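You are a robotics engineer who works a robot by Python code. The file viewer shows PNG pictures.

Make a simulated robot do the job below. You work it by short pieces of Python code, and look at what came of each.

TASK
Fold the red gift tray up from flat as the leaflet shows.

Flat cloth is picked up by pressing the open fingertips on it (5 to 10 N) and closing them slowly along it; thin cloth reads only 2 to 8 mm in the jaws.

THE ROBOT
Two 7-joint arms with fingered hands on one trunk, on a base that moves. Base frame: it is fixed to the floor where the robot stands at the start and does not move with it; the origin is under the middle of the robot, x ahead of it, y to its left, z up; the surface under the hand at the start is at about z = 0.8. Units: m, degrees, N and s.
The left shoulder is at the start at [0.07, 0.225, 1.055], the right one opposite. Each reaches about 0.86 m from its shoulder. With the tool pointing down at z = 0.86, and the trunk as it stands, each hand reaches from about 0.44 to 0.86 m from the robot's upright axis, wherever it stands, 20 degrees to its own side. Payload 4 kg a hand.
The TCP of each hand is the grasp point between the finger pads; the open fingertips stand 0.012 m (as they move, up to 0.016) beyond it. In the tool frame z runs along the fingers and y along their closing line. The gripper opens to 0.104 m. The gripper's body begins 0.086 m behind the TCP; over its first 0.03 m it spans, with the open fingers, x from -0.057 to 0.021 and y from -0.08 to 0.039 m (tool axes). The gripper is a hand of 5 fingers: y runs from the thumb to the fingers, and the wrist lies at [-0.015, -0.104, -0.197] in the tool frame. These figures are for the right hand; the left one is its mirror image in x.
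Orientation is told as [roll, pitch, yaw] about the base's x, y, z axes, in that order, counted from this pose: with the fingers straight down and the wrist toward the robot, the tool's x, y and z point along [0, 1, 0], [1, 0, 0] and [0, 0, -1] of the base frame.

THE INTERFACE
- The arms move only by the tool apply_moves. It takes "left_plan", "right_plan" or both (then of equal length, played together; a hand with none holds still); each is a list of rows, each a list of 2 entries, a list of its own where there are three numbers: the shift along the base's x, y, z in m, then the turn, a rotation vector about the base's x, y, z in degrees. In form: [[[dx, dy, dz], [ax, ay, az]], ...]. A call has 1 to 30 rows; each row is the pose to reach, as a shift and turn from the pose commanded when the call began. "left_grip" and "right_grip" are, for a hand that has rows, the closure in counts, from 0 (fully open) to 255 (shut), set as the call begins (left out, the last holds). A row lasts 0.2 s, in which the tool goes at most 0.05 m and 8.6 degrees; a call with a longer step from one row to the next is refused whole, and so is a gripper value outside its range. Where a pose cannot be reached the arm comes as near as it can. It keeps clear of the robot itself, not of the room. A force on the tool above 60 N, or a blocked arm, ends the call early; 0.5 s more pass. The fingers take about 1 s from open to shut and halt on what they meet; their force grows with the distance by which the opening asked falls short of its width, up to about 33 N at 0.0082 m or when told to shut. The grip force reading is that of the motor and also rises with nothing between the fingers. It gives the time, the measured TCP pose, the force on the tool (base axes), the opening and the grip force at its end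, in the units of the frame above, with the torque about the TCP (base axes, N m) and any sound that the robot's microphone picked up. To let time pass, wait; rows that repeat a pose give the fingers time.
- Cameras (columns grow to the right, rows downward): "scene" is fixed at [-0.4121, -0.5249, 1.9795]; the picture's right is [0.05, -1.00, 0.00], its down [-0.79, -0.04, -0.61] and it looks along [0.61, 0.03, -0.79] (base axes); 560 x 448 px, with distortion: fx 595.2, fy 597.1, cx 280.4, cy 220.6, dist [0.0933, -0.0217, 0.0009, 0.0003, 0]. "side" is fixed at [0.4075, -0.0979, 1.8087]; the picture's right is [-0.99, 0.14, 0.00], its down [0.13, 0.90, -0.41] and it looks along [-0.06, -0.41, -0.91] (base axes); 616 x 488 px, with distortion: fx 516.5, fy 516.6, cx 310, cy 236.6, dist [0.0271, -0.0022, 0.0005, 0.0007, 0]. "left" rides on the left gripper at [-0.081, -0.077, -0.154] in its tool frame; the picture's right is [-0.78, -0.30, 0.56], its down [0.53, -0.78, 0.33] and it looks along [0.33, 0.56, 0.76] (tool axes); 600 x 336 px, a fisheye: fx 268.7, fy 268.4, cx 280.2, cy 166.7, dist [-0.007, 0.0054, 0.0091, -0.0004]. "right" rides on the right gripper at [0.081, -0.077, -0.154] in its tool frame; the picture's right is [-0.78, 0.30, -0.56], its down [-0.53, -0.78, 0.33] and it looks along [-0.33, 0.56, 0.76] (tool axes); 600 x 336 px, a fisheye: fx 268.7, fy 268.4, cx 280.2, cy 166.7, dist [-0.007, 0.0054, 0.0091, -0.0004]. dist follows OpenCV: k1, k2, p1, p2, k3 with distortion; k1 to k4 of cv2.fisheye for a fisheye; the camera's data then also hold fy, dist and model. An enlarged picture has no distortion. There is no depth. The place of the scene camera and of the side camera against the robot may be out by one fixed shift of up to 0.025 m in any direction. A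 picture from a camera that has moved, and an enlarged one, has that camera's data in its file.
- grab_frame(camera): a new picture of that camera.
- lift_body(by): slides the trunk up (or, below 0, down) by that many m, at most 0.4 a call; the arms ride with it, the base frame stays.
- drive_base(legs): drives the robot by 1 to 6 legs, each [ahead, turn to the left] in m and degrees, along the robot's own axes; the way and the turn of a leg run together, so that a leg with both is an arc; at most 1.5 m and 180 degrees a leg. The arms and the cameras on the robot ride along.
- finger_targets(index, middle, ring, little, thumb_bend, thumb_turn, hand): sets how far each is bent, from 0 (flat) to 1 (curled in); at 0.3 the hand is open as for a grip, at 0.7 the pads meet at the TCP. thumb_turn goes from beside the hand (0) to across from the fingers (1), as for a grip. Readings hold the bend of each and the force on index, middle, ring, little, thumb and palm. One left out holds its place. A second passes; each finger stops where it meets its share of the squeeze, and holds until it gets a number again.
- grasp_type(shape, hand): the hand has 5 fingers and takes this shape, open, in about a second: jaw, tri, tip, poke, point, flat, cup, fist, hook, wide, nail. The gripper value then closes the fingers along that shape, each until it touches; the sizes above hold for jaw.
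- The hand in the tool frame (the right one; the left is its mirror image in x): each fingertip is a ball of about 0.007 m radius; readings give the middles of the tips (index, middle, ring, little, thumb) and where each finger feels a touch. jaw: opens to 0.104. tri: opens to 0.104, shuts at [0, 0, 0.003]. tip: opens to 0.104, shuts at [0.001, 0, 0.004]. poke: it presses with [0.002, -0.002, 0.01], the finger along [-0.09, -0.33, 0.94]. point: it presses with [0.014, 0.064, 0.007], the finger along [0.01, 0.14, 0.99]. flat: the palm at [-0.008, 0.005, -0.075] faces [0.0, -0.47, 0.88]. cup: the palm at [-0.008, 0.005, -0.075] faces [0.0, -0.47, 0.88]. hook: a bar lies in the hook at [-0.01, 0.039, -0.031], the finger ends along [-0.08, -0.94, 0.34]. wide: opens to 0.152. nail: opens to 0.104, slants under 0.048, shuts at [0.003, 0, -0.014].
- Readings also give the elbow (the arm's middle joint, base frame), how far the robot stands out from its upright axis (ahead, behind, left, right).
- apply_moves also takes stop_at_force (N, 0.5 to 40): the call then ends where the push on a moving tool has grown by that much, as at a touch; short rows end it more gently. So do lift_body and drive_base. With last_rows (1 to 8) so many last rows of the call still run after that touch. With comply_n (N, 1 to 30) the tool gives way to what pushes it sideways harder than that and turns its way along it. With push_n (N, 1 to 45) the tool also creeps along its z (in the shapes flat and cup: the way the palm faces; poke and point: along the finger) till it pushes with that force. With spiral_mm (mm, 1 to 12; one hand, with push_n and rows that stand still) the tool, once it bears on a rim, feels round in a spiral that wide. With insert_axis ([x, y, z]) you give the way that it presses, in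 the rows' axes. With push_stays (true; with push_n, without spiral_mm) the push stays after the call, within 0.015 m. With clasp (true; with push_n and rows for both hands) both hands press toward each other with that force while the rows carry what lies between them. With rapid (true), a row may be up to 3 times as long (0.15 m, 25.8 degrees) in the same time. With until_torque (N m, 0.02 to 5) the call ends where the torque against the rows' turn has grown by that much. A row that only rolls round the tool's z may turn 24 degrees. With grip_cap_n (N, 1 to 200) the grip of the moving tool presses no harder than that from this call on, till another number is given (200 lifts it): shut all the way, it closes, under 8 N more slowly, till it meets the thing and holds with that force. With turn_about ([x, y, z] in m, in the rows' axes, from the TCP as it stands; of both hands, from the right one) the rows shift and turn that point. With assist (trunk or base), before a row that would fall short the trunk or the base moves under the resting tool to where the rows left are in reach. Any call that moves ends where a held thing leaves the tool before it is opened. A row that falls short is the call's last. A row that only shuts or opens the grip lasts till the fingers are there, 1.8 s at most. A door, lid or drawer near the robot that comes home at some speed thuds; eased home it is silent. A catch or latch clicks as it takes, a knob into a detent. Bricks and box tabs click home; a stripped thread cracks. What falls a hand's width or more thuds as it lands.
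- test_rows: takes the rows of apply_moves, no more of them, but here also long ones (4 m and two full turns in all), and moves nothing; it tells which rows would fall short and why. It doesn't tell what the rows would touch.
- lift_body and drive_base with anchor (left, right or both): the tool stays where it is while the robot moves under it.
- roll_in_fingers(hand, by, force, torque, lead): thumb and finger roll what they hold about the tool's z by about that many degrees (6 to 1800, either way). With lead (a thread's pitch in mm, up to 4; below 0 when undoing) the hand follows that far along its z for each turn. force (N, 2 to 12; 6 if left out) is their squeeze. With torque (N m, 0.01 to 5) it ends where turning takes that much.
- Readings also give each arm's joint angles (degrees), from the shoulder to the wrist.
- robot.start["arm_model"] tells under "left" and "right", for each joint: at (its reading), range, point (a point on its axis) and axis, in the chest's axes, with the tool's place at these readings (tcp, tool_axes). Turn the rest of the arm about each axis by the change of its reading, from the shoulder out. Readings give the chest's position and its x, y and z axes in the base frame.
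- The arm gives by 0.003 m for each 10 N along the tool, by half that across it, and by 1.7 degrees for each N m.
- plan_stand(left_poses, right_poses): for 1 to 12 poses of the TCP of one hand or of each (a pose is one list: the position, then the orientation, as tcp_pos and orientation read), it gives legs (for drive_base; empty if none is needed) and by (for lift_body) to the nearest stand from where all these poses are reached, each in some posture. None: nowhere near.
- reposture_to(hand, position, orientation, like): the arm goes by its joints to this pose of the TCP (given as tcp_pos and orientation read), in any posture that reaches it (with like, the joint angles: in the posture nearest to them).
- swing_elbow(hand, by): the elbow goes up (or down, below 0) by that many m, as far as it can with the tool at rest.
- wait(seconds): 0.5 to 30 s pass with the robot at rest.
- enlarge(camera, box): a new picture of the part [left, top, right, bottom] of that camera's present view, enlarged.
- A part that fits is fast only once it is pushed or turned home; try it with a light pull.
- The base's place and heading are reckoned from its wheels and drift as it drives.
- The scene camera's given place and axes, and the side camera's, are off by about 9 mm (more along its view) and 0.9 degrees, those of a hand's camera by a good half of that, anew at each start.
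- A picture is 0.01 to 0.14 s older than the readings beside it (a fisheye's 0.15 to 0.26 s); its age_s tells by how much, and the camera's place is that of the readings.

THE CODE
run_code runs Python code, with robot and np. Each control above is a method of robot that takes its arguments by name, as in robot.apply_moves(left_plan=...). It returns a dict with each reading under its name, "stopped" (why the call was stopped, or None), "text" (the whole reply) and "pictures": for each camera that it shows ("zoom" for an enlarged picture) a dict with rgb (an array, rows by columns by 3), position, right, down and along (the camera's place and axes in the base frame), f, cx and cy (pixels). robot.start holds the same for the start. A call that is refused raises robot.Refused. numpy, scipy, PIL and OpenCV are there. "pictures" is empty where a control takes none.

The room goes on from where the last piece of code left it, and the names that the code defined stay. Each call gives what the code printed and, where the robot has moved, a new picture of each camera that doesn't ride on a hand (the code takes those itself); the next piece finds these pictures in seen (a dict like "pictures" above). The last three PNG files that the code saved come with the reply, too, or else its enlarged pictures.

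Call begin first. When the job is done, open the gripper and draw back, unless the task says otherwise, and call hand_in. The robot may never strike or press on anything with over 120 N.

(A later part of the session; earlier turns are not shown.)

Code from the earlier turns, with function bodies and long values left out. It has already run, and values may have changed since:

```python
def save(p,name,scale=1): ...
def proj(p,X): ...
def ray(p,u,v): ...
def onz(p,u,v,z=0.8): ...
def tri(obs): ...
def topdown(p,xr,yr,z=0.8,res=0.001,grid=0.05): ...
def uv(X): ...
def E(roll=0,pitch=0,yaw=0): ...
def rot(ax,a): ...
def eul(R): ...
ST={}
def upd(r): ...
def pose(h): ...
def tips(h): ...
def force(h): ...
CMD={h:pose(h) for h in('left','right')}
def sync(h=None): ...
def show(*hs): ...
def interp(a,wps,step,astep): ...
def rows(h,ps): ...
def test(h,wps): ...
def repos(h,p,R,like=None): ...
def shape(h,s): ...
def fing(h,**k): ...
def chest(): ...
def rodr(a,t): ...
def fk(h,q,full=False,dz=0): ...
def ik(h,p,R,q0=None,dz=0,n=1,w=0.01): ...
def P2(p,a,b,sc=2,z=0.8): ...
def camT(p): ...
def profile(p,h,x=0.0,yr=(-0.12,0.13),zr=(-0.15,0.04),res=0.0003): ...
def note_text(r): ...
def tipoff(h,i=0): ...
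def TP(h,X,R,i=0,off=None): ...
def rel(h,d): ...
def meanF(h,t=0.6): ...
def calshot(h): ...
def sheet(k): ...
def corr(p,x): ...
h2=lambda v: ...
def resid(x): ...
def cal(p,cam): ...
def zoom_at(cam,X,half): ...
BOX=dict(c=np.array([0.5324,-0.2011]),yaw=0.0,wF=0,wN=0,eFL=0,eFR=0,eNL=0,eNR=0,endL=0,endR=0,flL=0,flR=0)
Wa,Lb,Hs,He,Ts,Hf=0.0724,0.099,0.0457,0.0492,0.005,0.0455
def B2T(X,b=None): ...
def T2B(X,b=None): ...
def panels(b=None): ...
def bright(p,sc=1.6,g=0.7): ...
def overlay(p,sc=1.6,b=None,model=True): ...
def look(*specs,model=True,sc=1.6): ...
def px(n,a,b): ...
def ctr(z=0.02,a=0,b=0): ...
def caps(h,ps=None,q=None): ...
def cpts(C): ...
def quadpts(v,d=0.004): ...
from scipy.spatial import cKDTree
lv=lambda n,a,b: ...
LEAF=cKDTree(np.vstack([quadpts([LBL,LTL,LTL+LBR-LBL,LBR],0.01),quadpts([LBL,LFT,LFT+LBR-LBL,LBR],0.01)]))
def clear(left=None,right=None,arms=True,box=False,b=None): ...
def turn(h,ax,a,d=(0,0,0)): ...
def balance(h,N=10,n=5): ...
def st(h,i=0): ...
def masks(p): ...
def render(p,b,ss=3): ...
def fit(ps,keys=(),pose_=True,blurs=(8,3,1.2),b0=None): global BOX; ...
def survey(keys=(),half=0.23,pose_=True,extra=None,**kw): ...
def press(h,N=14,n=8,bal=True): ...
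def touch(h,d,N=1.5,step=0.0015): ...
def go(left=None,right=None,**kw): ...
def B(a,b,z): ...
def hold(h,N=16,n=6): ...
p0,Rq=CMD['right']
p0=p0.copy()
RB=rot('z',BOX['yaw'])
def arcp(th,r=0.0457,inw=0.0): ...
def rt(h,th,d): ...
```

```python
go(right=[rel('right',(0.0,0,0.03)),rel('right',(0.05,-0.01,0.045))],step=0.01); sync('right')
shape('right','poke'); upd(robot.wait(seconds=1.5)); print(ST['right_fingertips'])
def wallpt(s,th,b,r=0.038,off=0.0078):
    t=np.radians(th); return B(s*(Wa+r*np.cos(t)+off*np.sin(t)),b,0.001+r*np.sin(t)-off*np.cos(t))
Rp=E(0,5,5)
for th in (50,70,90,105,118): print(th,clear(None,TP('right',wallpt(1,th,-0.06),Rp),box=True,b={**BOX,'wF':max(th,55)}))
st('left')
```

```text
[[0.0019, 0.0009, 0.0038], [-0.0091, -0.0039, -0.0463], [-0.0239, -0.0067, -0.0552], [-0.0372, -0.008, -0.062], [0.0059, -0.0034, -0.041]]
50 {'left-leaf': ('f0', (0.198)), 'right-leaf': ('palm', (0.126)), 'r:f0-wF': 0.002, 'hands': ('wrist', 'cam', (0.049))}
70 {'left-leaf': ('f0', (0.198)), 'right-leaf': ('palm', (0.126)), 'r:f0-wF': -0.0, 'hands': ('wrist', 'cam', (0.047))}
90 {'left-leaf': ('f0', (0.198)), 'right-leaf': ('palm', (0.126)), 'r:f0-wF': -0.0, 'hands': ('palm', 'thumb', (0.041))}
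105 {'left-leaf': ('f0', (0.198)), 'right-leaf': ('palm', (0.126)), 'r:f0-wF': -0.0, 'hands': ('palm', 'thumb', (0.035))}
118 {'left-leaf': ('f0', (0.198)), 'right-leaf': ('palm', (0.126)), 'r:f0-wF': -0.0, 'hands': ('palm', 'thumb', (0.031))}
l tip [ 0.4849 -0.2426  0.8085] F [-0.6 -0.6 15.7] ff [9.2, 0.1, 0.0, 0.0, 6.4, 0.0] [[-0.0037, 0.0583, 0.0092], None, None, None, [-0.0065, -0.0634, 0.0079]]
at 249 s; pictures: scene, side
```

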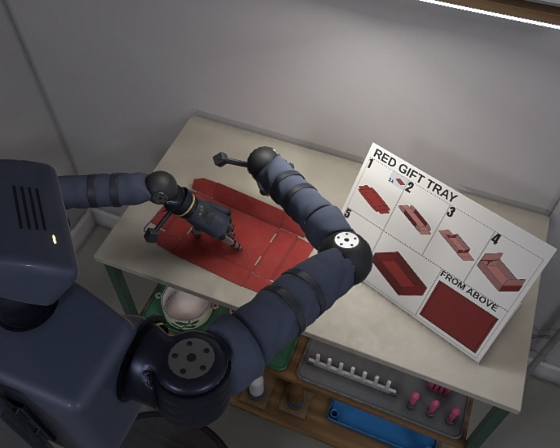

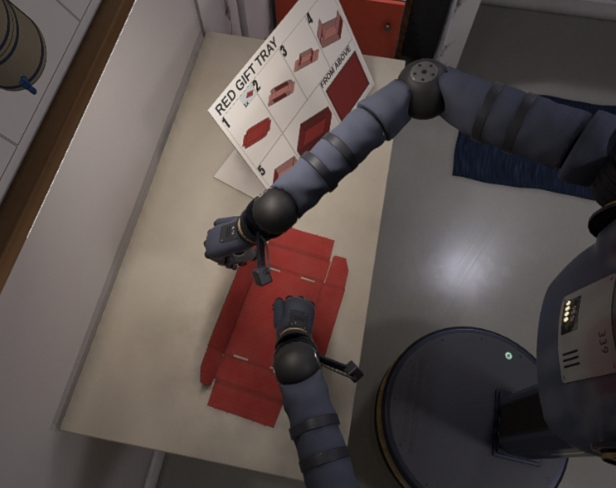

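```python
RB=rot('z',BOX['yaw']); bb=-0.05
X0=wallpt(1,55,bb)+RB@[0.012,0,0]
go(right=[TP('right',X0+[0,0,0.04],Rp),TP('right',X0,Rp)],step=0.01,hold=1); st('right')
for th in (55,70,85,100,108,115):
    go(right=[TP('right',wallpt(1,th,bb),Rp)],step=0.003,hold=2); print(rt('right',th,RB[:,0]),end=' '); st('right')
    if np.linalg.norm(force('right'))>12: break
survey(['wF'],b0={**BOX,'wF':110})
go(right=[TP('right',wallpt(1,t,bb),Rp) for t in (105,95,85,75,70)],step=0.003,hold=2); st('right')
survey(['wF'],b0={**BOX,'wF':88})
```

```text
r tip [ 0.631  -0.2654  0.8271] F [-0.   0.6  0.2] ff [0.1, 0.0, 0.0, 0.0, 0.1, 0.0] 
th 55 rad 0.7 tan -1.0 r tip [ 0.618  -0.2638  0.8285] F [ 1.2 -0.5  0. ] ff [0.5, 0.1, 0.0, 0.1, 0.0, 0.1] [[0.0033, -0.002, -0.0056], None, None, None, None]
th 70 rad -0.4 tan -1.0 r tip [ 0.6119 -0.2641  0.8339] F [ 0.8 -0.  -0.7] ff [0.6, 0.0, 0.0, 0.1, 0.0, 0.0] [[0.0036, -0.0022, -0.0054], None, None, None, None]
th 85 rad -0.9 tan -1.5 r tip [ 0.5979 -0.2609  0.8405] F [ 1.4 -0.1 -1. ] ff [2.1, 0.0, 0.1, 0.0, 0.1, 0.0] [[0.0035, -0.0061, 0.002], None, None, None, None]
th 100 rad -0.6 tan -2.4 r tip [ 0.5949 -0.2614  0.8409] F [ 2.4 -0.8 -0.2] ff [2.3, 0.0, 0.1, 0.1, 0.1, 0.0] [[0.0028, -0.0055, 0.0036], None, None, None, None]
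th 108 rad 0.1 tan -1.5 r tip [ 0.5879 -0.2616  0.8403] F [1.4 0.4 0.6] ff [1.9, 0.0, 0.1, 0.0, 0.0, 0.2] [[0.003, -0.0045, 0.0045], None, None, None, None]
th 115 rad -1.3 tan -1.9 r tip [ 0.5821 -0.2608  0.8389] F [ 2.2 -0.8 -0.4] ff [2.4, 0.0, 0.0, 0.0, 0.0, 0.0] [[0.0045, -0.0038, 0.0045], None, None, None, None]
fit {'c': [0.5221, -0.2036], 'yaw': -5.8, 'wF': 112.8, 'wN': 0.0, 'eFL': 0.0, 'eFR': 0.0, 'eNL': 0.0, 'eNR': 0.0, 'endL': 0.0, 'endR': 0.0, 'flL': 0.0, 'flR': 0.0} res 191.4
r tip [ 0.6108 -0.2639  0.8361] F [-0.1 -0.1  0. ] ff [0.0, 0.0, 0.1, 0.1, 0.0, 0.1] 
fit {'c': [0.5225, -0.2035], 'yaw': -5.8, 'wF': 82.8, 'wN': 0.0, 'eFL': 0.0, 'eFR': 0.0, 'eNL': 0.0, 'eNR': 0.0, 'endL': 0.0, 'endR': 0.0, 'flL': 0.0, 'flR': 0.0} res 135.6
at 272 s; pictures: scene, side, a.png, b.png
```

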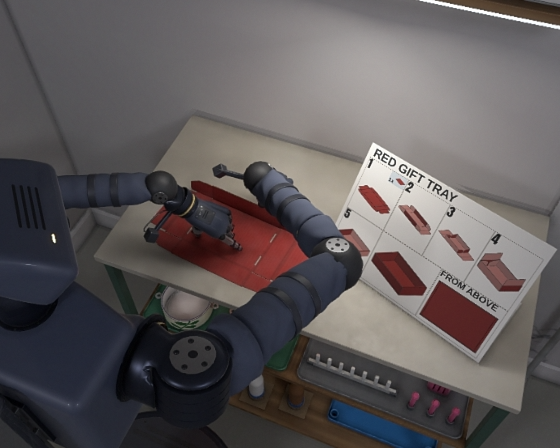

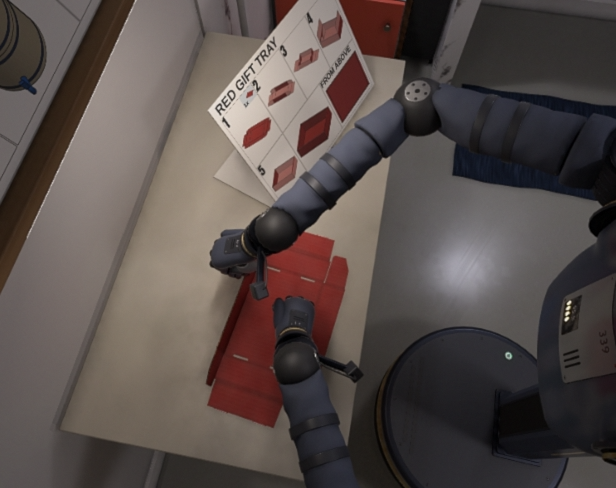

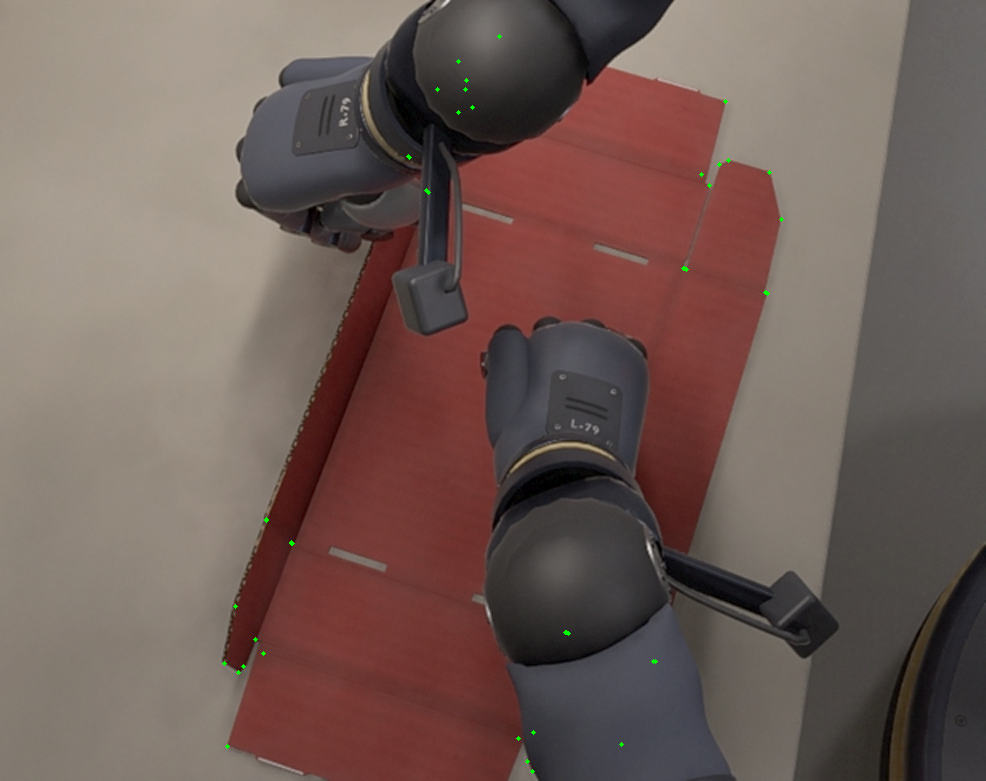

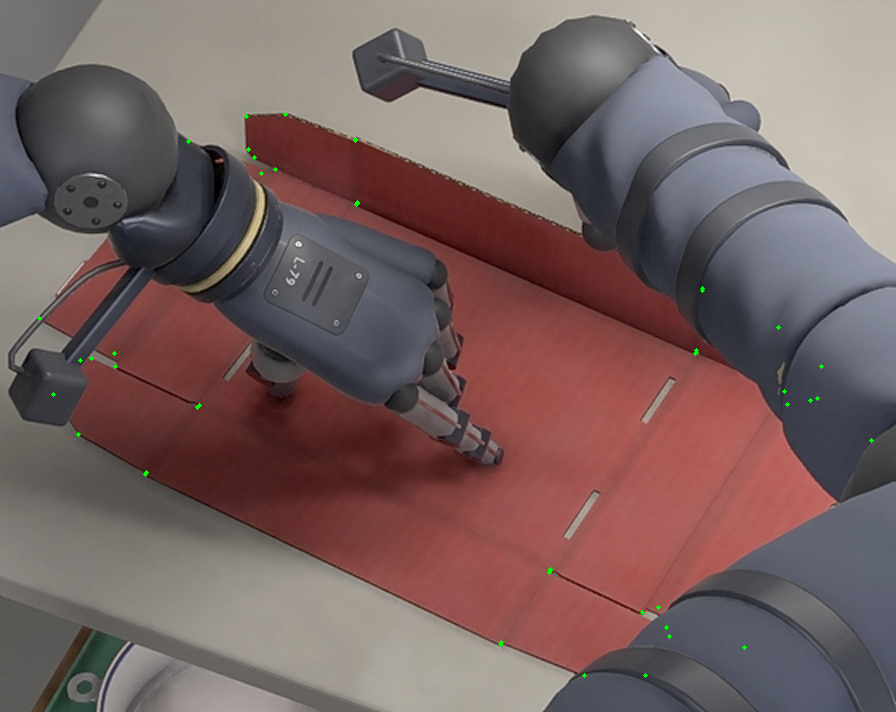

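```python
go(right=[TP('right',wallpt(1,t,bb),Rp) for t in (80,90,100,110,118,124)],step=0.003,hold=3); st('right')
go(right=[TP('right',wallpt(1,t,bb),Rp) for t in (115,105,95,85,75)],step=0.003,hold=1); st('right')
go(right=[rel('right',(0.005,0,0.03)),rel('right',(-0.02,-0.06,0.12))],step=0.015)
survey(['wF'],b0={**BOX,'wF':88})
```

```text
r tip [ 0.5733 -0.2588  0.839 ] F [ 1.9 -0.   0.5] ff [2.3, 0.1, 0.0, 0.0, 0.0, 0.0] [[0.0041, -0.0063, 0.0047], None, None, None, None]
r tip [ 0.6098 -0.2622  0.8352] F [-0.1 -0.3 -0.2] ff [0.0, 0.1, 0.0, 0.1, 0.0, 0.0] 
fit {'c': [0.5224, -0.2037], 'yaw': -5.8, 'wF': 89.6, 'wN': 0.0, 'eFL': 0.0, 'eFR': 0.0, 'eNL': 0.0, 'eNR': 0.0, 'endL': 0.0, 'endR': 0.0, 'flL': 0.0, 'flR': 0.0} res 153.8
at 288 s; pictures: scene, side, a.png, b.png
```

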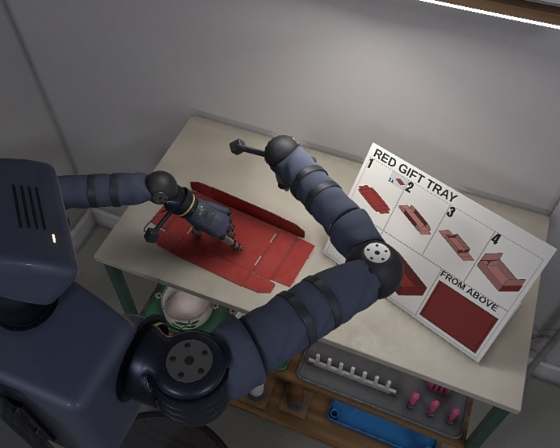

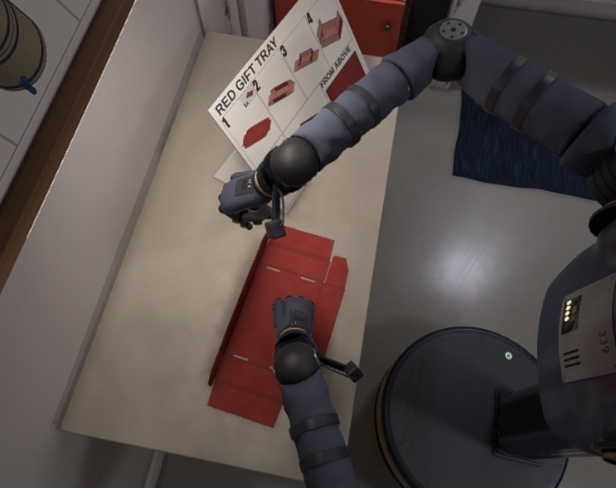

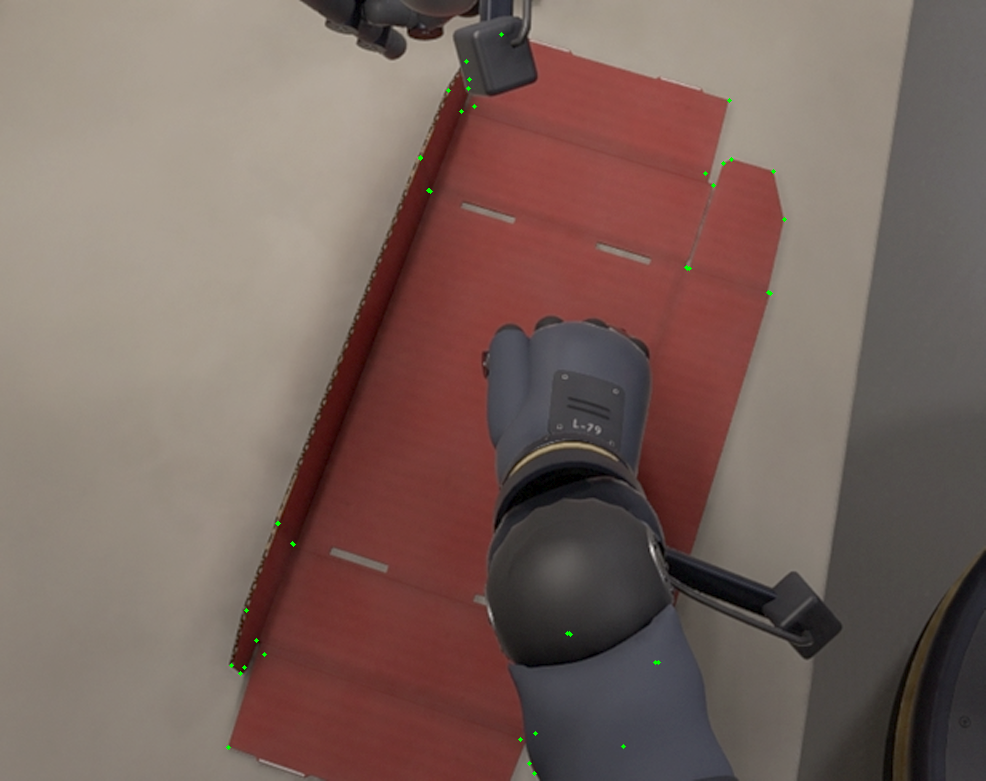

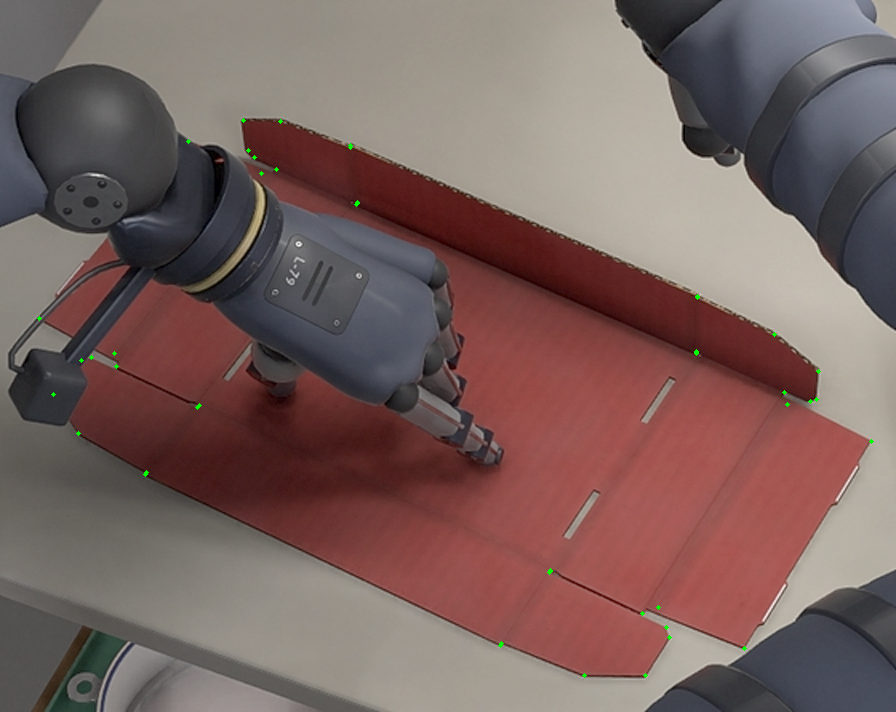

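```python
def lift(h,dz=0.03):
    sync(h); go(**{h:[rel(h,(0,0,dz))]},step=0.01,hold=1); sync(h)
def place_hold(h,X,R,N=16):
    X=np.array(X,float); z0=max(CMD[h][0][2],0.84)
    go(**{h:[((X[0],X[1],z0),R),((X[0],X[1],0.821),R)]},step=0.02,hold=1); sync(h)
    touch(h,(0,0,-0.02),2); hold(h,N)
lift('left',0.03)
RB=rot('z',BOX['yaw'])
Rh=RB@E(0,-1,-90); Xh=B(0.005,0.015,0.012)
print(clear((Xh,Rh),None,box=True))
place_hold('left',Xh,Rh)
shape('right','nail'); go(right=[CMD['right']],hold=9,right_grip=130); print(ST['right_fingertips'])
Rn2=RB@E(0,-4,0)
for X in (B(-Wa-Hs-0.012,-0.055,0.009),B(-Wa-0.03,-0.055,0.045),B(-Wa-0.015,-0.055,0.053)): print(clear(None,TP('right',X,Rn2,4)))
```

```text
off left 0.0102 1.0
{'left-leaf': ('f0', (0.183)), 'l:f0-base': 0.002, 'l:thumb-base': -0.001, 'right-leaf': ('palm', (0.102)), 'hands': ('palm', 'f0', (0.1))}
left holding [ 0.2 -2.5 15.9] [9.2, 0.1, 0.1, 0.0, 6.6, 0.1] 16
[[-0.0002, 0.0318, -0.0122], [-0.0098, -0.0039, -0.048], [-0.0248, -0.0071, -0.056], [-0.0365, -0.0084, -0.0622], [0.0006, -0.0331, -0.0117]]
{'left-leaf': ('f0', (0.183)), 'right-leaf': ('f3', (0.187)), 'hands': ('f0', 'f0', (0.032))}
{'left-leaf': ('f0', (0.183)), 'right-leaf': ('f3', (0.181)), 'hands': ('palm', 'f0', (0.013))}
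{'left-leaf': ('f0', (0.183)), 'right-leaf': ('f3', (0.175)), 'hands': ('palm', 'f0', (0.008))}
at 306 s; pictures: scene, side
```

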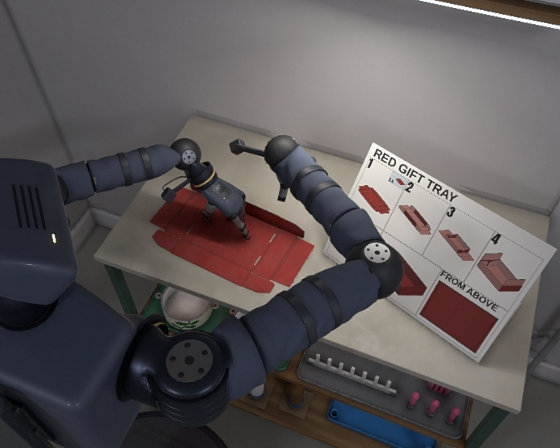

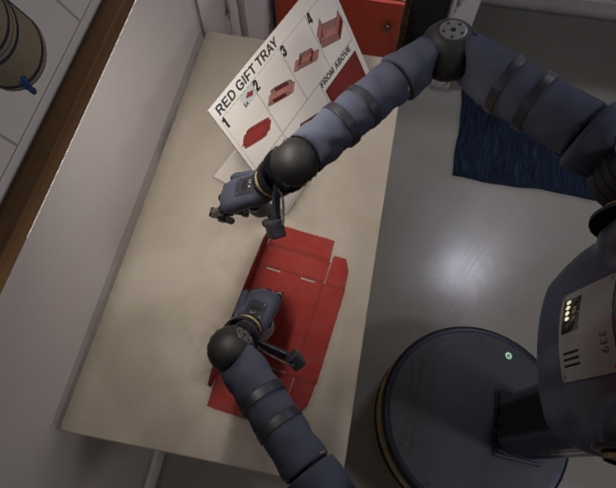

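```python
def pathclear(h,wps,boxm=True,b=None,skip=()):
    o='left' if h=='right' else 'right'
    Po,Ro,No=cpts(caps(o,None,ST[o+'_joint angles']))
    trees={k:cKDTree(quadpts(v,0.003)) for k,v in panels(b).items()} if boxm else {}
    res={}
    def rec(k,d,n,j):
        if k not in res or d<res[k][0]: res[k]=(round(float(d),3),n,j)
    q=ST[h+'_joint angles']; ps=interp(CMD[h],wps,0.015,8); mg=999
    for j,x in enumerate(ps):
        if j%3==0 or j==len(ps)-1:
            s=ik(h,*x,q0=q)[0]; q=s[3]; mg=min(mg,s[2])
            P,Rr,N=cpts(caps(h,x,q))
        else: P,Rr,N=cpts(caps(h,x))
        d=LEAF.query(P)[0]-Rr; rec('leaf',d.min(),N[d.argmin()],j)
        d=np.linalg.norm(P[:,None]-Po[None],axis=2)-Rr[:,None]-Ro[None]; a,c=np.unravel_index(d.argmin(),d.shape); rec('hand',d.min(),N[a]+'/'+No[c],j)
        m=(P[:,0]>0.33)&(P[:,1]<0.09); 
        if m.any(): d=P[m,2]-Rr[m]-0.8; rec('table',d.min(),np.array(N)[m][d.argmin()],j)
        d=0.86-P[:,0]-Rr; rec('wall',d.min(),N[d.argmin()],j)
        for k,t in trees.items():
            d=t.query(P)[0]-Rr
            if d.min()<0.008 and k not in skip: rec(k,d.min(),N[d.argmin()],j)
    print('path',h,len(ps),'jm',mg,{k:(v[0],str(v[1]),v[2]) for k,v in res.items() if v[0]<0.06}); return res
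def nail_in(h,i,d,Fmax=6,n=14):
    touch(h,(0,0,-0.012),1.5); go(**{h:[CMD[h]]},hold=4,push_n=3); d=np.array(d,float)
    for k in range(n):
        F=-force(h)@d; s=0.002 if F<1.8 else 0.001
        go(**{h:[rel(h,d*s)]},step=s/2,hold=1,push_n=3); F=-force(h)@d
        print('  B',T2B(tips(h)[i]).round(4),'F',round(F,1),round(force(h)[2],1),ST[h+'_finger forces'])
        if F>Fmax: return True
    return False
def nail_arc(h,i,d,r,ths):
    p0,Rq=CMD[h]; p0=p0.copy(); d=np.array(d,float)
    for th in ths:
        t=np.radians(th); go(**{h:[(p0-d*r*(np.cos(t)-1)+[0,0,r*np.sin(t)],Rq)]},step=0.0015,hold=1)
        print(' ',rt(h,th,-d),T2B(tips(h)[i]).round(4),ST[h+'_finger forces'])
        if max(ST[h+'_finger forces'])<0.3 or np.linalg.norm(force(h))>14: return False
    return True
X=B(-Wa-Hs-0.013,-0.068,0.015)
W=[((0.45,-0.34,0.97),Rn2),TP('right',X+[0,0,0.07],Rn2,4),TP('right',X,Rn2,4)]
res=pathclear('right',W)
assert res['hand'][0]>0.015 and res['leaf'][0]>0.02
go(right=W,hold=2); sync('right'); show('right')
ok=nail_in('right',4,RB[:,0]); st('left')
look(('right',tips('right')[4],0.04),('scene',tips('right')[4],0.12),model=False)
```

```text
path right 24 jm 15 {'hand': (0.038, 'f0/palm', 20), 'table': (0.006, 'thumb', 23)}
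right p [ 0.4209 -0.2624  0.8052] e [ 0.  -4.2 -5.7] F [ 0.7 -0.2  0.6] ff [0.0, 0.0, 0.1, 0.0, 0.1, 0.0] q [67.0, 31.5, -106.1, 117.2, 17.9, -84.4, 105.5] idx [ 0.4516 -0.2656  0.8197] th [ 0.3873 -0.2584  0.8144]
  B [-0.1297 -0.0688  0.0078] F 0.5 3.5 [0.1, 0.1, 0.0, 0.0, 3.2, 0.1]
  B [-0.1242 -0.0676  0.0084] F 0.8 1.8 [0.1, 0.1, 0.0, 0.0, 1.9, 0.0]
  B [-0.1258 -0.0686  0.0084] F 0.4 4.1 [0.0, 0.1, 0.0, 0.0, 4.1, 0.0]
  B [-0.1237 -0.068   0.0069] F 1.9 2.6 [0.1, 0.1, 0.0, 0.1, 3.4, 0.0]
  B [-0.1225 -0.0666  0.0069] F 3.6 4.3 [0.1, 0.1, 0.0, 0.1, 6.3, 0.0]
  B [-0.1224 -0.0666  0.0068] F 5.3 4.5 [0.0, 0.0, 0.0, 0.0, 8.6, 0.0]
  B [-0.1221 -0.0665  0.007 ] F 5.3 2.3 [0.0, 0.0, 0.0, 0.1, 8.4, 0.0]
  B [-0.1224 -0.0673  0.0076] F 7.9 1.9 [0.1, 0.0, 0.0, 0.0, 9.9, 0.0]
l tip [ 0.5243 -0.2453  0.8069] F [ 3.9  0.2 13.9] ff [8.9, 0.0, 0.0, 0.0, 5.8, 0.1] [[-0.0023, 0.0577, 0.0095], None, None, None, [-0.0037, -0.0633, 0.0084]]
at 330 s; pictures: scene, side, a.png, b.png
```

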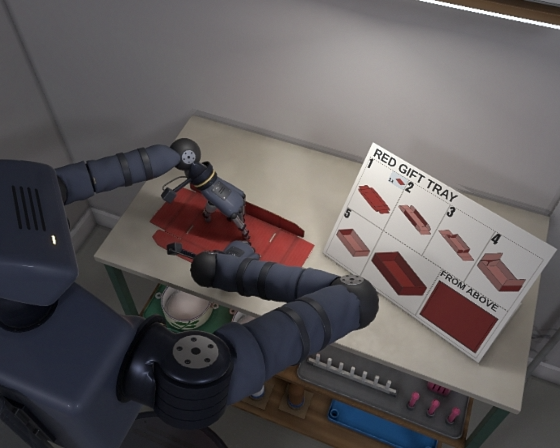

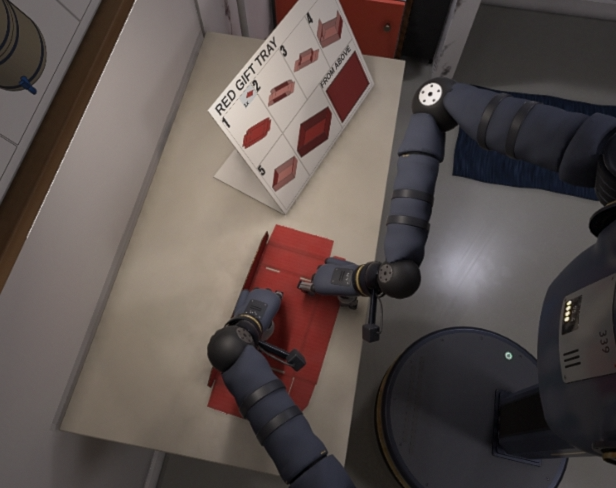

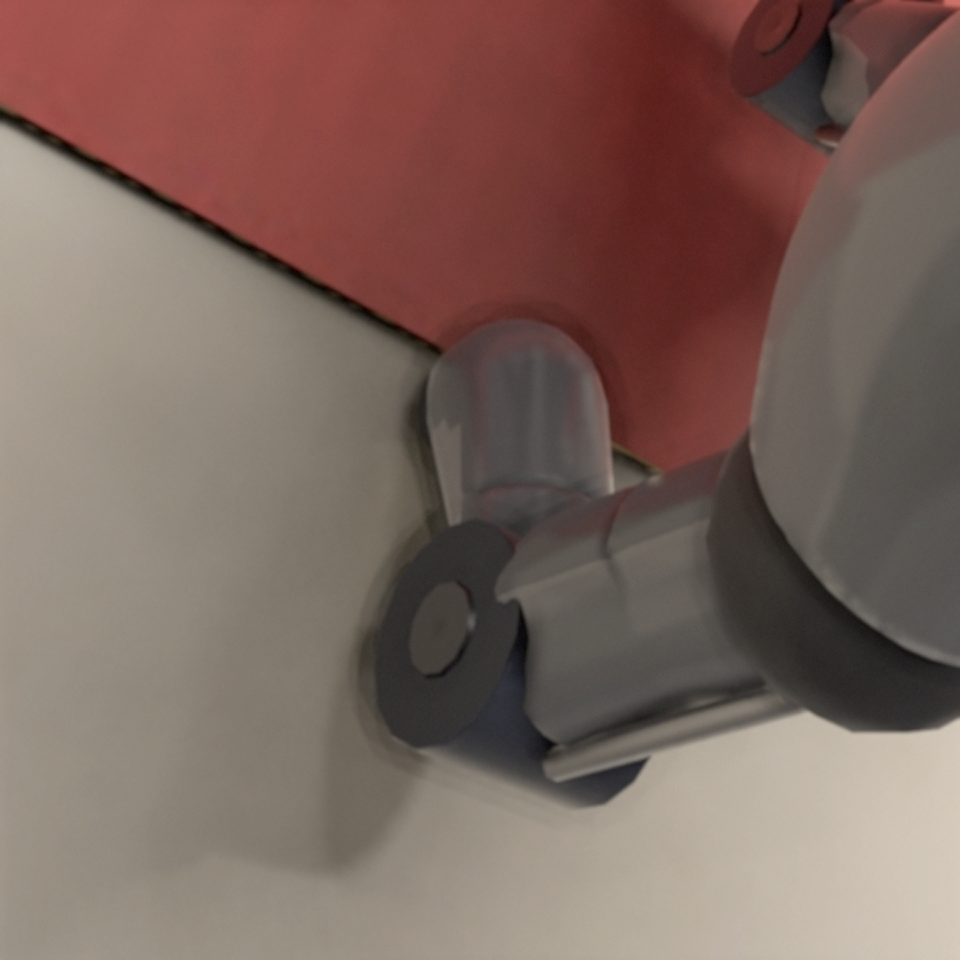

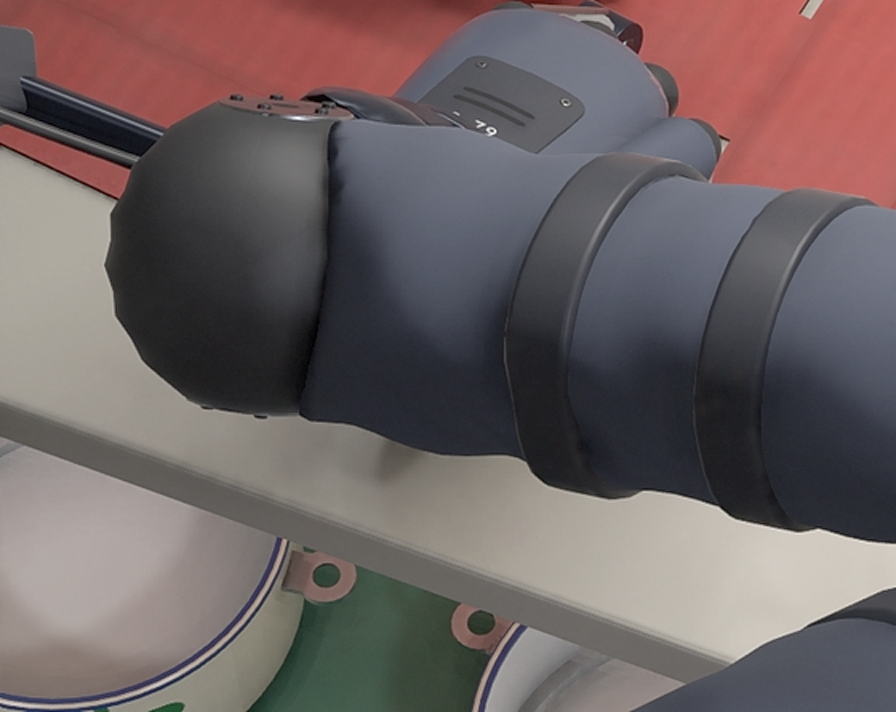

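```python
ok=nail_arc('right',4,RB[:,0],0.0457,(3,6,10,15,21,28,35,42,50,58,65)); print(ok); st('left'); print(clear())
survey(['wF','wN'],b0={**BOX,'wN':60 if ok else 10},extra=('right',tips('right')[4],0.06))
```

```text
th 3 rad 7.4 tan -1.8 [-0.1213 -0.0672  0.009 ] [0.0, 0.0, 0.0, 0.0, 7.1, 0.0]
  th 6 rad 5.9 tan -0.8 [-0.1207 -0.0666  0.0118] [0.0, 0.0, 0.0, 0.0, 5.8, 0.0]
  th 10 rad 6.6 tan -1.8 [-0.1206 -0.0674  0.0147] [0.0, 0.0, 0.0, 0.1, 5.9, 0.0]
  th 15 rad 5.5 tan -2.5 [-0.1205 -0.0667  0.0198] [0.0, 0.0, 0.1, 0.1, 5.2, 0.0]
  th 21 rad 5.8 tan -3.0 [-0.1189 -0.0668  0.0237] [0.0, 0.0, 0.0, 0.0, 6.1, 0.0]
  th 28 rad 0.7 tan -0.2 [-0.112  -0.0701  0.0299] [0.0, 0.0, 0.0, 0.0, 0.0, 0.0]
False
l tip [ 0.525  -0.2445  0.8081] F [ 4.2 -2.  15.5] ff [9.3, 0.0, 0.0, 0.0, 6.7, 0.0] [[-0.0032, 0.0578, 0.0098], None, None, None, [-0.0034, -0.0633, 0.0073]]
{'left-leaf': ('f0', (0.185)), 'right-leaf': ('f3', (0.172)), 'hands': ('f0', 'f0', (0.028))}
fit {'c': [0.5241, -0.2019], 'yaw': -5.1, 'wF': 90.4, 'wN': 0.1, 'eFL': 0.0, 'eFR': 0.0, 'eNL': 0.0, 'eNR': 0.0, 'endL': 0.0, 'endR': 0.0, 'flL': 0.0, 'flR': 0.0} res 191.9
at 345 s; pictures: scene, side, a.png, b.png, c.png
```

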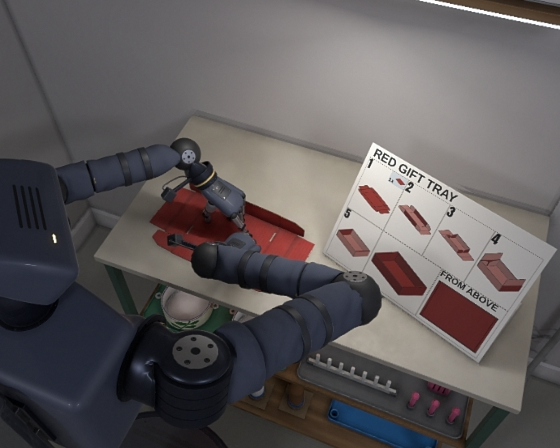

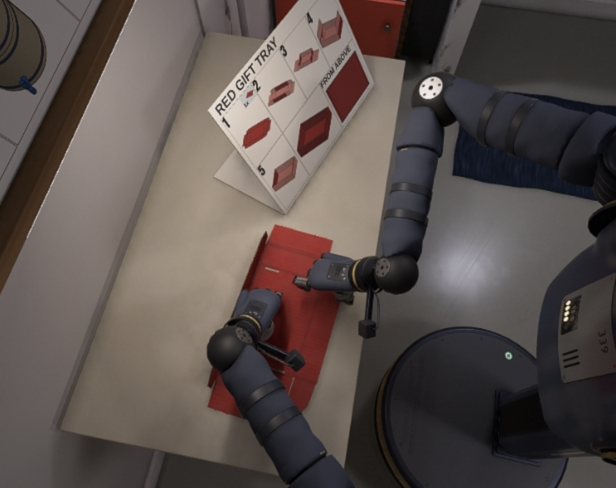

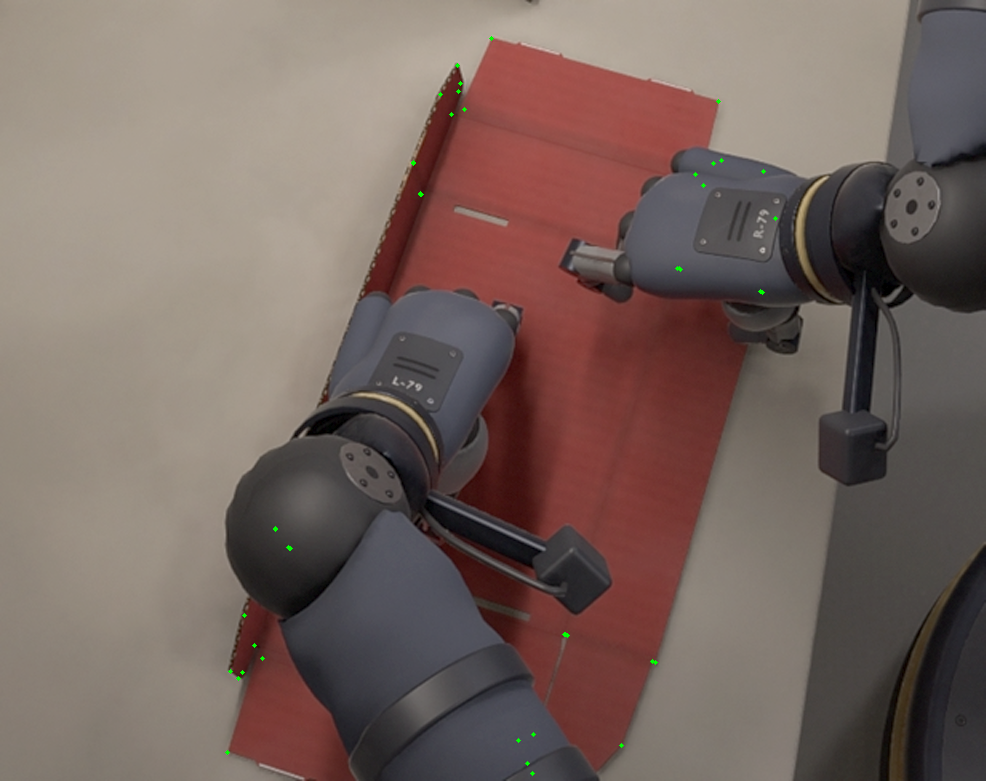

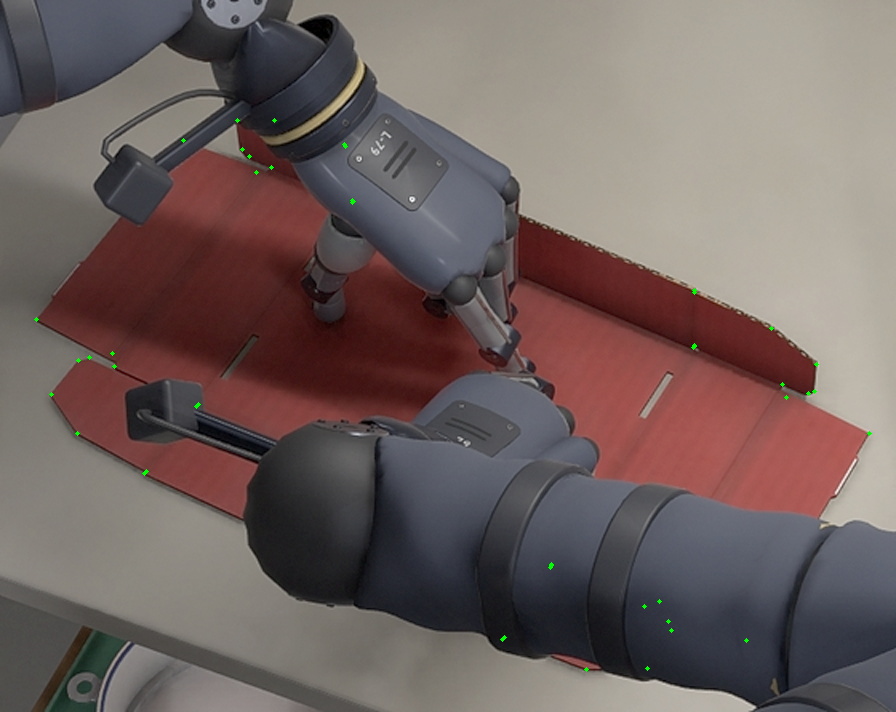

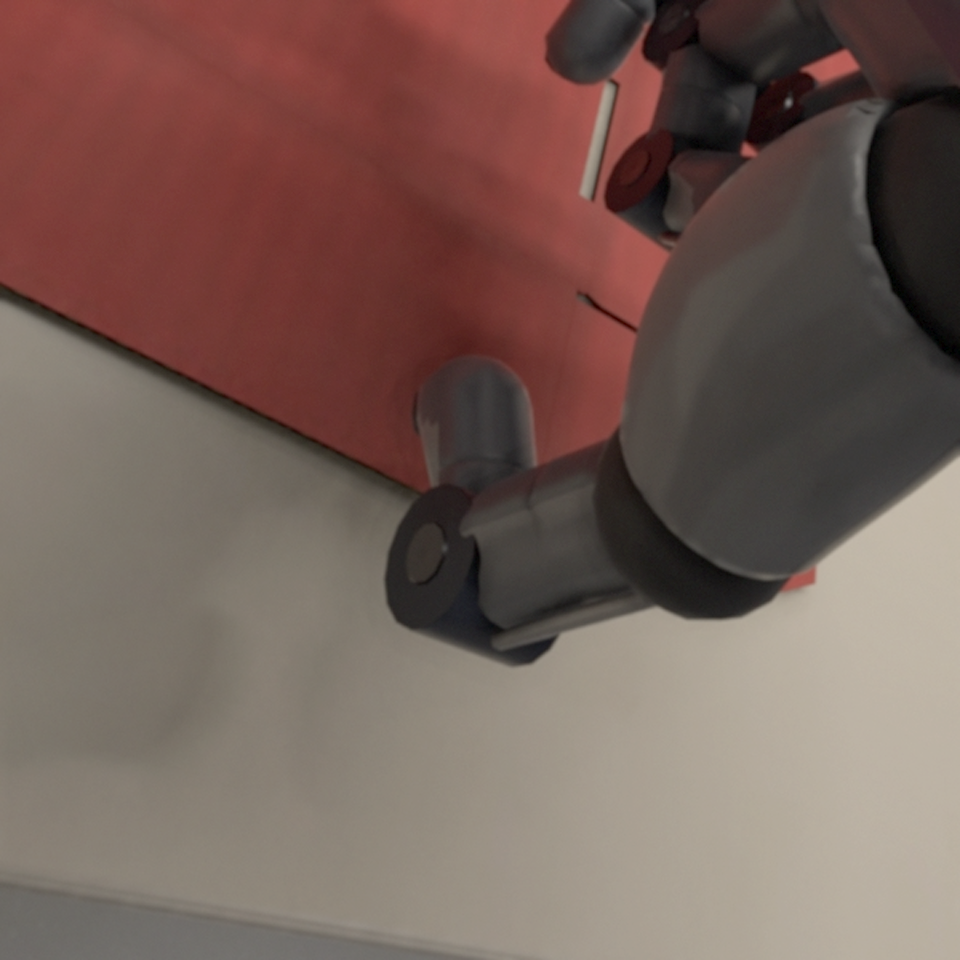

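```python
RB=rot('z',BOX['yaw']); sync('right')
Rn2=RB@E(0,-1.5,0)
X=B(-Wa-Hs-0.011,-0.062,0.014)
go(right=[TP('right',X+[0,0,0.016],Rn2,4),TP('right',X,Rn2,4)],step=0.008,hold=2); sync('right'); show('right')
ok=nail_in('right',4,RB[:,0],Fmax=7.5); st('left')
look(('right',tips('right')[4],0.03),model=False)
```

```text
right p [ 0.4233 -0.2538  0.8016] e [-0.2 -1.8 -5.1] F [-0.8  0.   0. ] ff [0.0, 0.0, 0.0, 0.1, 0.0, 0.1] q [67.5, 30.2, -105.4, 115.0, 21.3, -82.7, 103.8] idx [ 0.4546 -0.2568  0.8148] th [ 0.3902 -0.2517  0.8134]
  B [-0.1266 -0.061   0.009 ] F 0.6 3.5 [3.4, 0.0, 0.0, 0.0, 0.1, 0.1]
  B [-0.1261 -0.0616  0.0094] F 1.2 2.0 [2.7, 0.0, 0.0, 0.0, 0.0, 0.1]
  B [-0.1241 -0.0614  0.0085] F 1.7 4.4 [3.5, 0.0, 0.1, 0.0, 0.5, 0.0]
  B [-0.1224 -0.0589  0.0103] F 4.2 4.5 [3.6, 0.0, 0.0, 0.0, 2.0, 0.0]
  B [-0.1228 -0.0584  0.0084] F 3.7 3.2 [1.4, 0.1, 0.1, 0.0, 5.8, 0.1]
  B [-0.1232 -0.0586  0.009 ] F 5.8 4.5 [4.0, 0.0, 0.1, 0.1, 7.3, 0.0]
  B [-0.1224 -0.0591  0.0097] F 8.0 3.9 [3.0, 0.0, 0.0, 0.0, 9.6, 0.1]
l tip [ 0.5262 -0.2446  0.8078] F [ 3.7 -0.5 16.2] ff [10.1, 0.1, 0.0, 0.0, 5.8, 0.0] [[-0.0017, 0.0566, 0.0089], None, None, None, [-0.0048, -0.064, 0.0068]]
at 364 s; pictures: scene, side, a.png
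```

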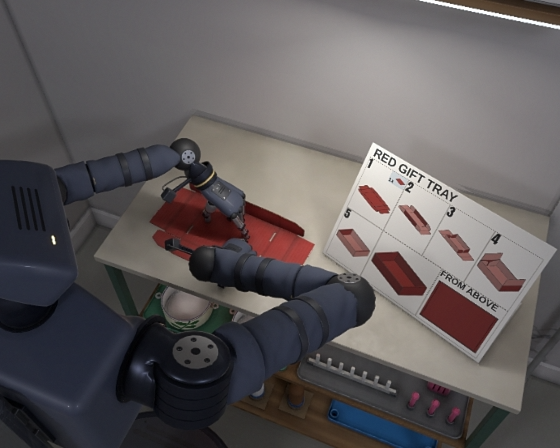

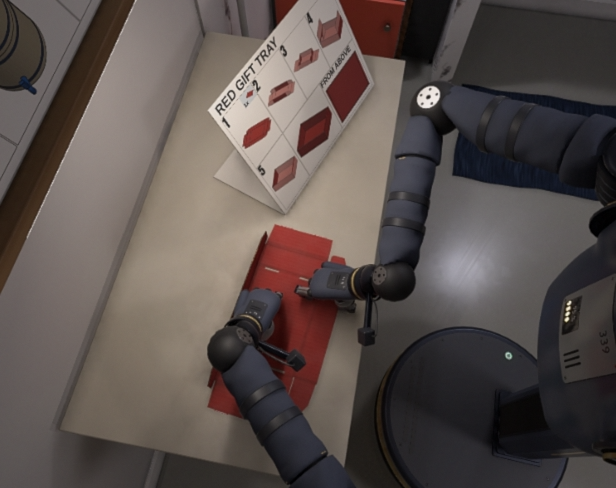

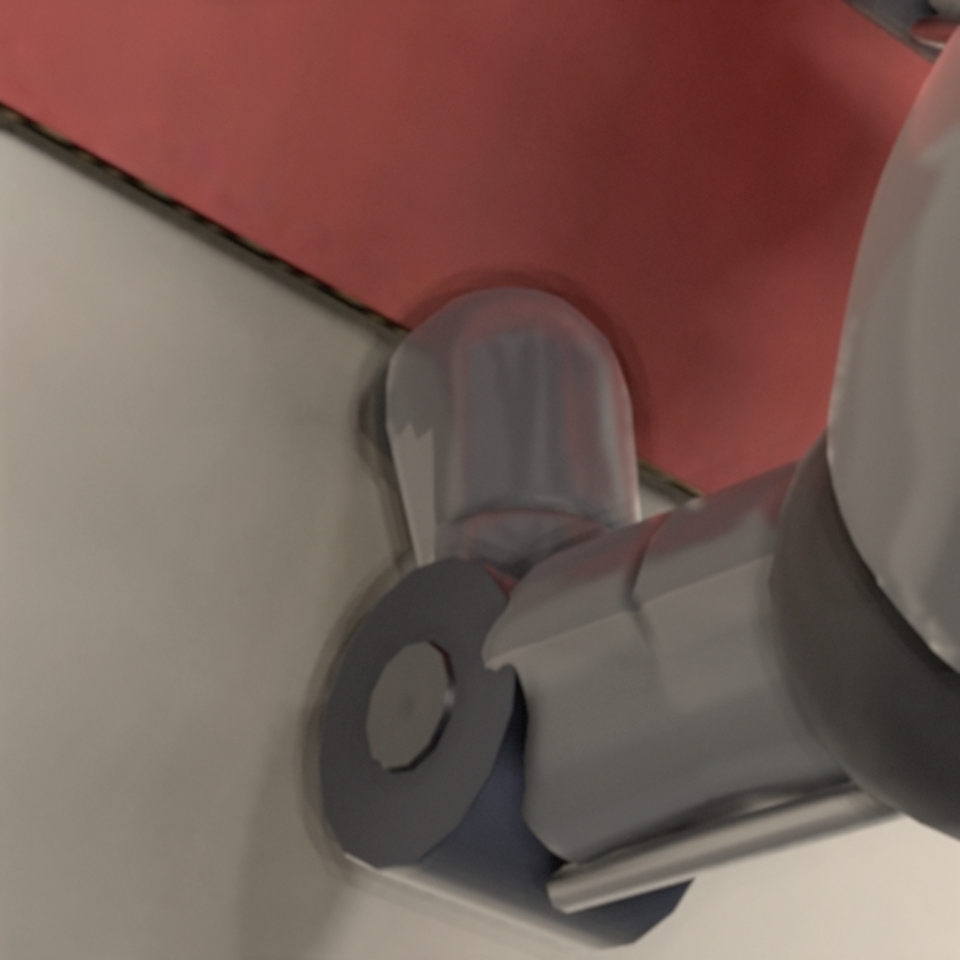

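```python
go(right=[rel('right',-RB[:,0]*0.008+[0,0,0.004])],step=0.002,hold=2); sync('right')
Rn2=RB@E(0,-4.5,0)
X=B(-Wa-Hs-0.011,-0.06,0.013)
go(right=[TP('right',X,Rn2,4)],step=0.004,hold=2); sync('right'); show('right')
ok=nail_in('right',4,RB[:,0],Fmax=7); st('left')
look(('right',tips('right')[4],0.03),model=False)
ok=nail_arc('right',4,RB[:,0],0.0465,(3,6,10,15,20,25,30,36,43,50,58,65)); print(ok); st('left')
```

```text
right p [ 0.4214 -0.2555  0.8015] e [ 0.2 -4.3 -4.7] F [0.1 0.1 0.5] ff [0.0, 0.0, 0.0, 0.0, 0.0, 0.0] q [65.9, 31.0, -105.6, 116.3, 16.8, -83.7, 104.6] idx [ 0.4519 -0.2583  0.8157] th [ 0.3876 -0.2529  0.8122]
  B [-0.1302 -0.0605  0.0086] F 1.8 3.2 [0.1, 0.0, 0.1, 0.0, 3.7, 0.0]
  B [-0.1288 -0.0617  0.0071] F 0.2 1.9 [0.1, 0.1, 0.0, 0.1, 1.4, 0.1]
  B [-0.1263 -0.0624  0.0086] F 0.2 1.1 [0.1, 0.0, 0.0, 0.0, 1.2, 0.0]
  B [-0.1259 -0.0592  0.007 ] F 1.1 4.7 [0.0, 0.0, 0.1, 0.0, 4.5, 0.0]
  B [-0.1245 -0.0612  0.0073] F 1.6 4.0 [0.0, 0.0, 0.0, 0.0, 4.7, 0.0]
  B [-0.1221 -0.0613  0.0091] F 3.8 2.9 [0.1, 0.0, 0.0, 0.0, 5.9, 0.0]
  B [-0.1241 -0.0608  0.0096] F 4.7 3.5 [0.0, 0.0, 0.0, 0.1, 6.7, 0.0]
  B [-0.1237 -0.0605  0.0099] F 5.7 1.8 [0.1, 0.0, 0.1, 0.0, 8.9, 0.0]
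  B [-0.1236 -0.0607  0.0096] F 8.2 2.9 [0.1, 0.1, 0.0, 0.0, 10.6, 0.1]
l tip [ 0.5257 -0.245   0.808 ] F [ 4.2 -0.5 16. ] ff [9.7, 0.0, 0.1, 0.0, 6.1, 0.1] [[-0.0025, 0.0564, 0.009], None, None, None, [-0.0052, -0.0643, 0.009]]
  th 3 rad 7.5 tan -1.0 [-0.1224 -0.0605  0.0106] [0.1, 0.0, 0.1, 0.1, 9.6, 0.1]
  th 6 rad 8.9 tan -0.3 [-0.1219 -0.0603  0.0112] [0.0, 0.0, 0.1, 0.1, 10.9, 0.0]
  th 10 rad 7.8 tan -2.5 [-0.1214 -0.059   0.0146] [0.0, 0.0, 0.1, 0.0, 10.2, 0.0]
  th 15 rad 7.1 tan -2.2 [-0.1191 -0.0608  0.0186] [0.0, 0.1, 0.0, 0.0, 9.0, 0.1]
  th 20 rad 7.5 tan -2.2 [-0.1184 -0.0609  0.0247] [0.0, 0.1, 0.0, 0.0, 8.2, 0.0]
  th 25 rad 7.2 tan -2.5 [-0.1159 -0.0612  0.0277] [0.0, 0.0, 0.0, 0.0, 9.8, 0.0]
  th 30 rad 6.3 tan -2.9 [-0.1152 -0.0595  0.0308] [0.0, 0.0, 0.0, 0.0, 8.8, 0.0]
  th 36 rad 6.4 tan -2.5 [-0.1123 -0.0617  0.0348] [0.0, 0.0, 0.1, 0.0, 8.8, 0.0]
  th 43 rad 6.8 tan -3.5 [-0.1097 -0.0616  0.0393] [0.0, 0.0, 0.1, 0.0, 7.6, 0.0]
  th 50 rad 4.9 tan -1.5 [-0.104  -0.0601  0.0441] [0.0, 0.1, 0.0, 0.1, 7.1, 0.1]
  th 58 rad 4.6 tan -1.8 [-0.0999 -0.0599  0.0495] [0.1, 0.1, 0.1, 0.0, 6.4, 0.0]
  th 65 rad 0.8 tan -2.7 [-0.0925 -0.0594  0.0506] [0.0, 0.0, 0.0, 0.0, 4.7, 0.1]
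True
l tip [ 0.5263 -0.2447  0.8076] F [ 3.1  0.1 17.2] ff [10.5, 0.0, 0.0, 0.1, 6.5, 0.0] [[-0.0024, 0.057, 0.0088], None, None, None, [-0.0042, -0.0635, 0.0079]]
at 406 s; pictures: scene, side, a.png
```

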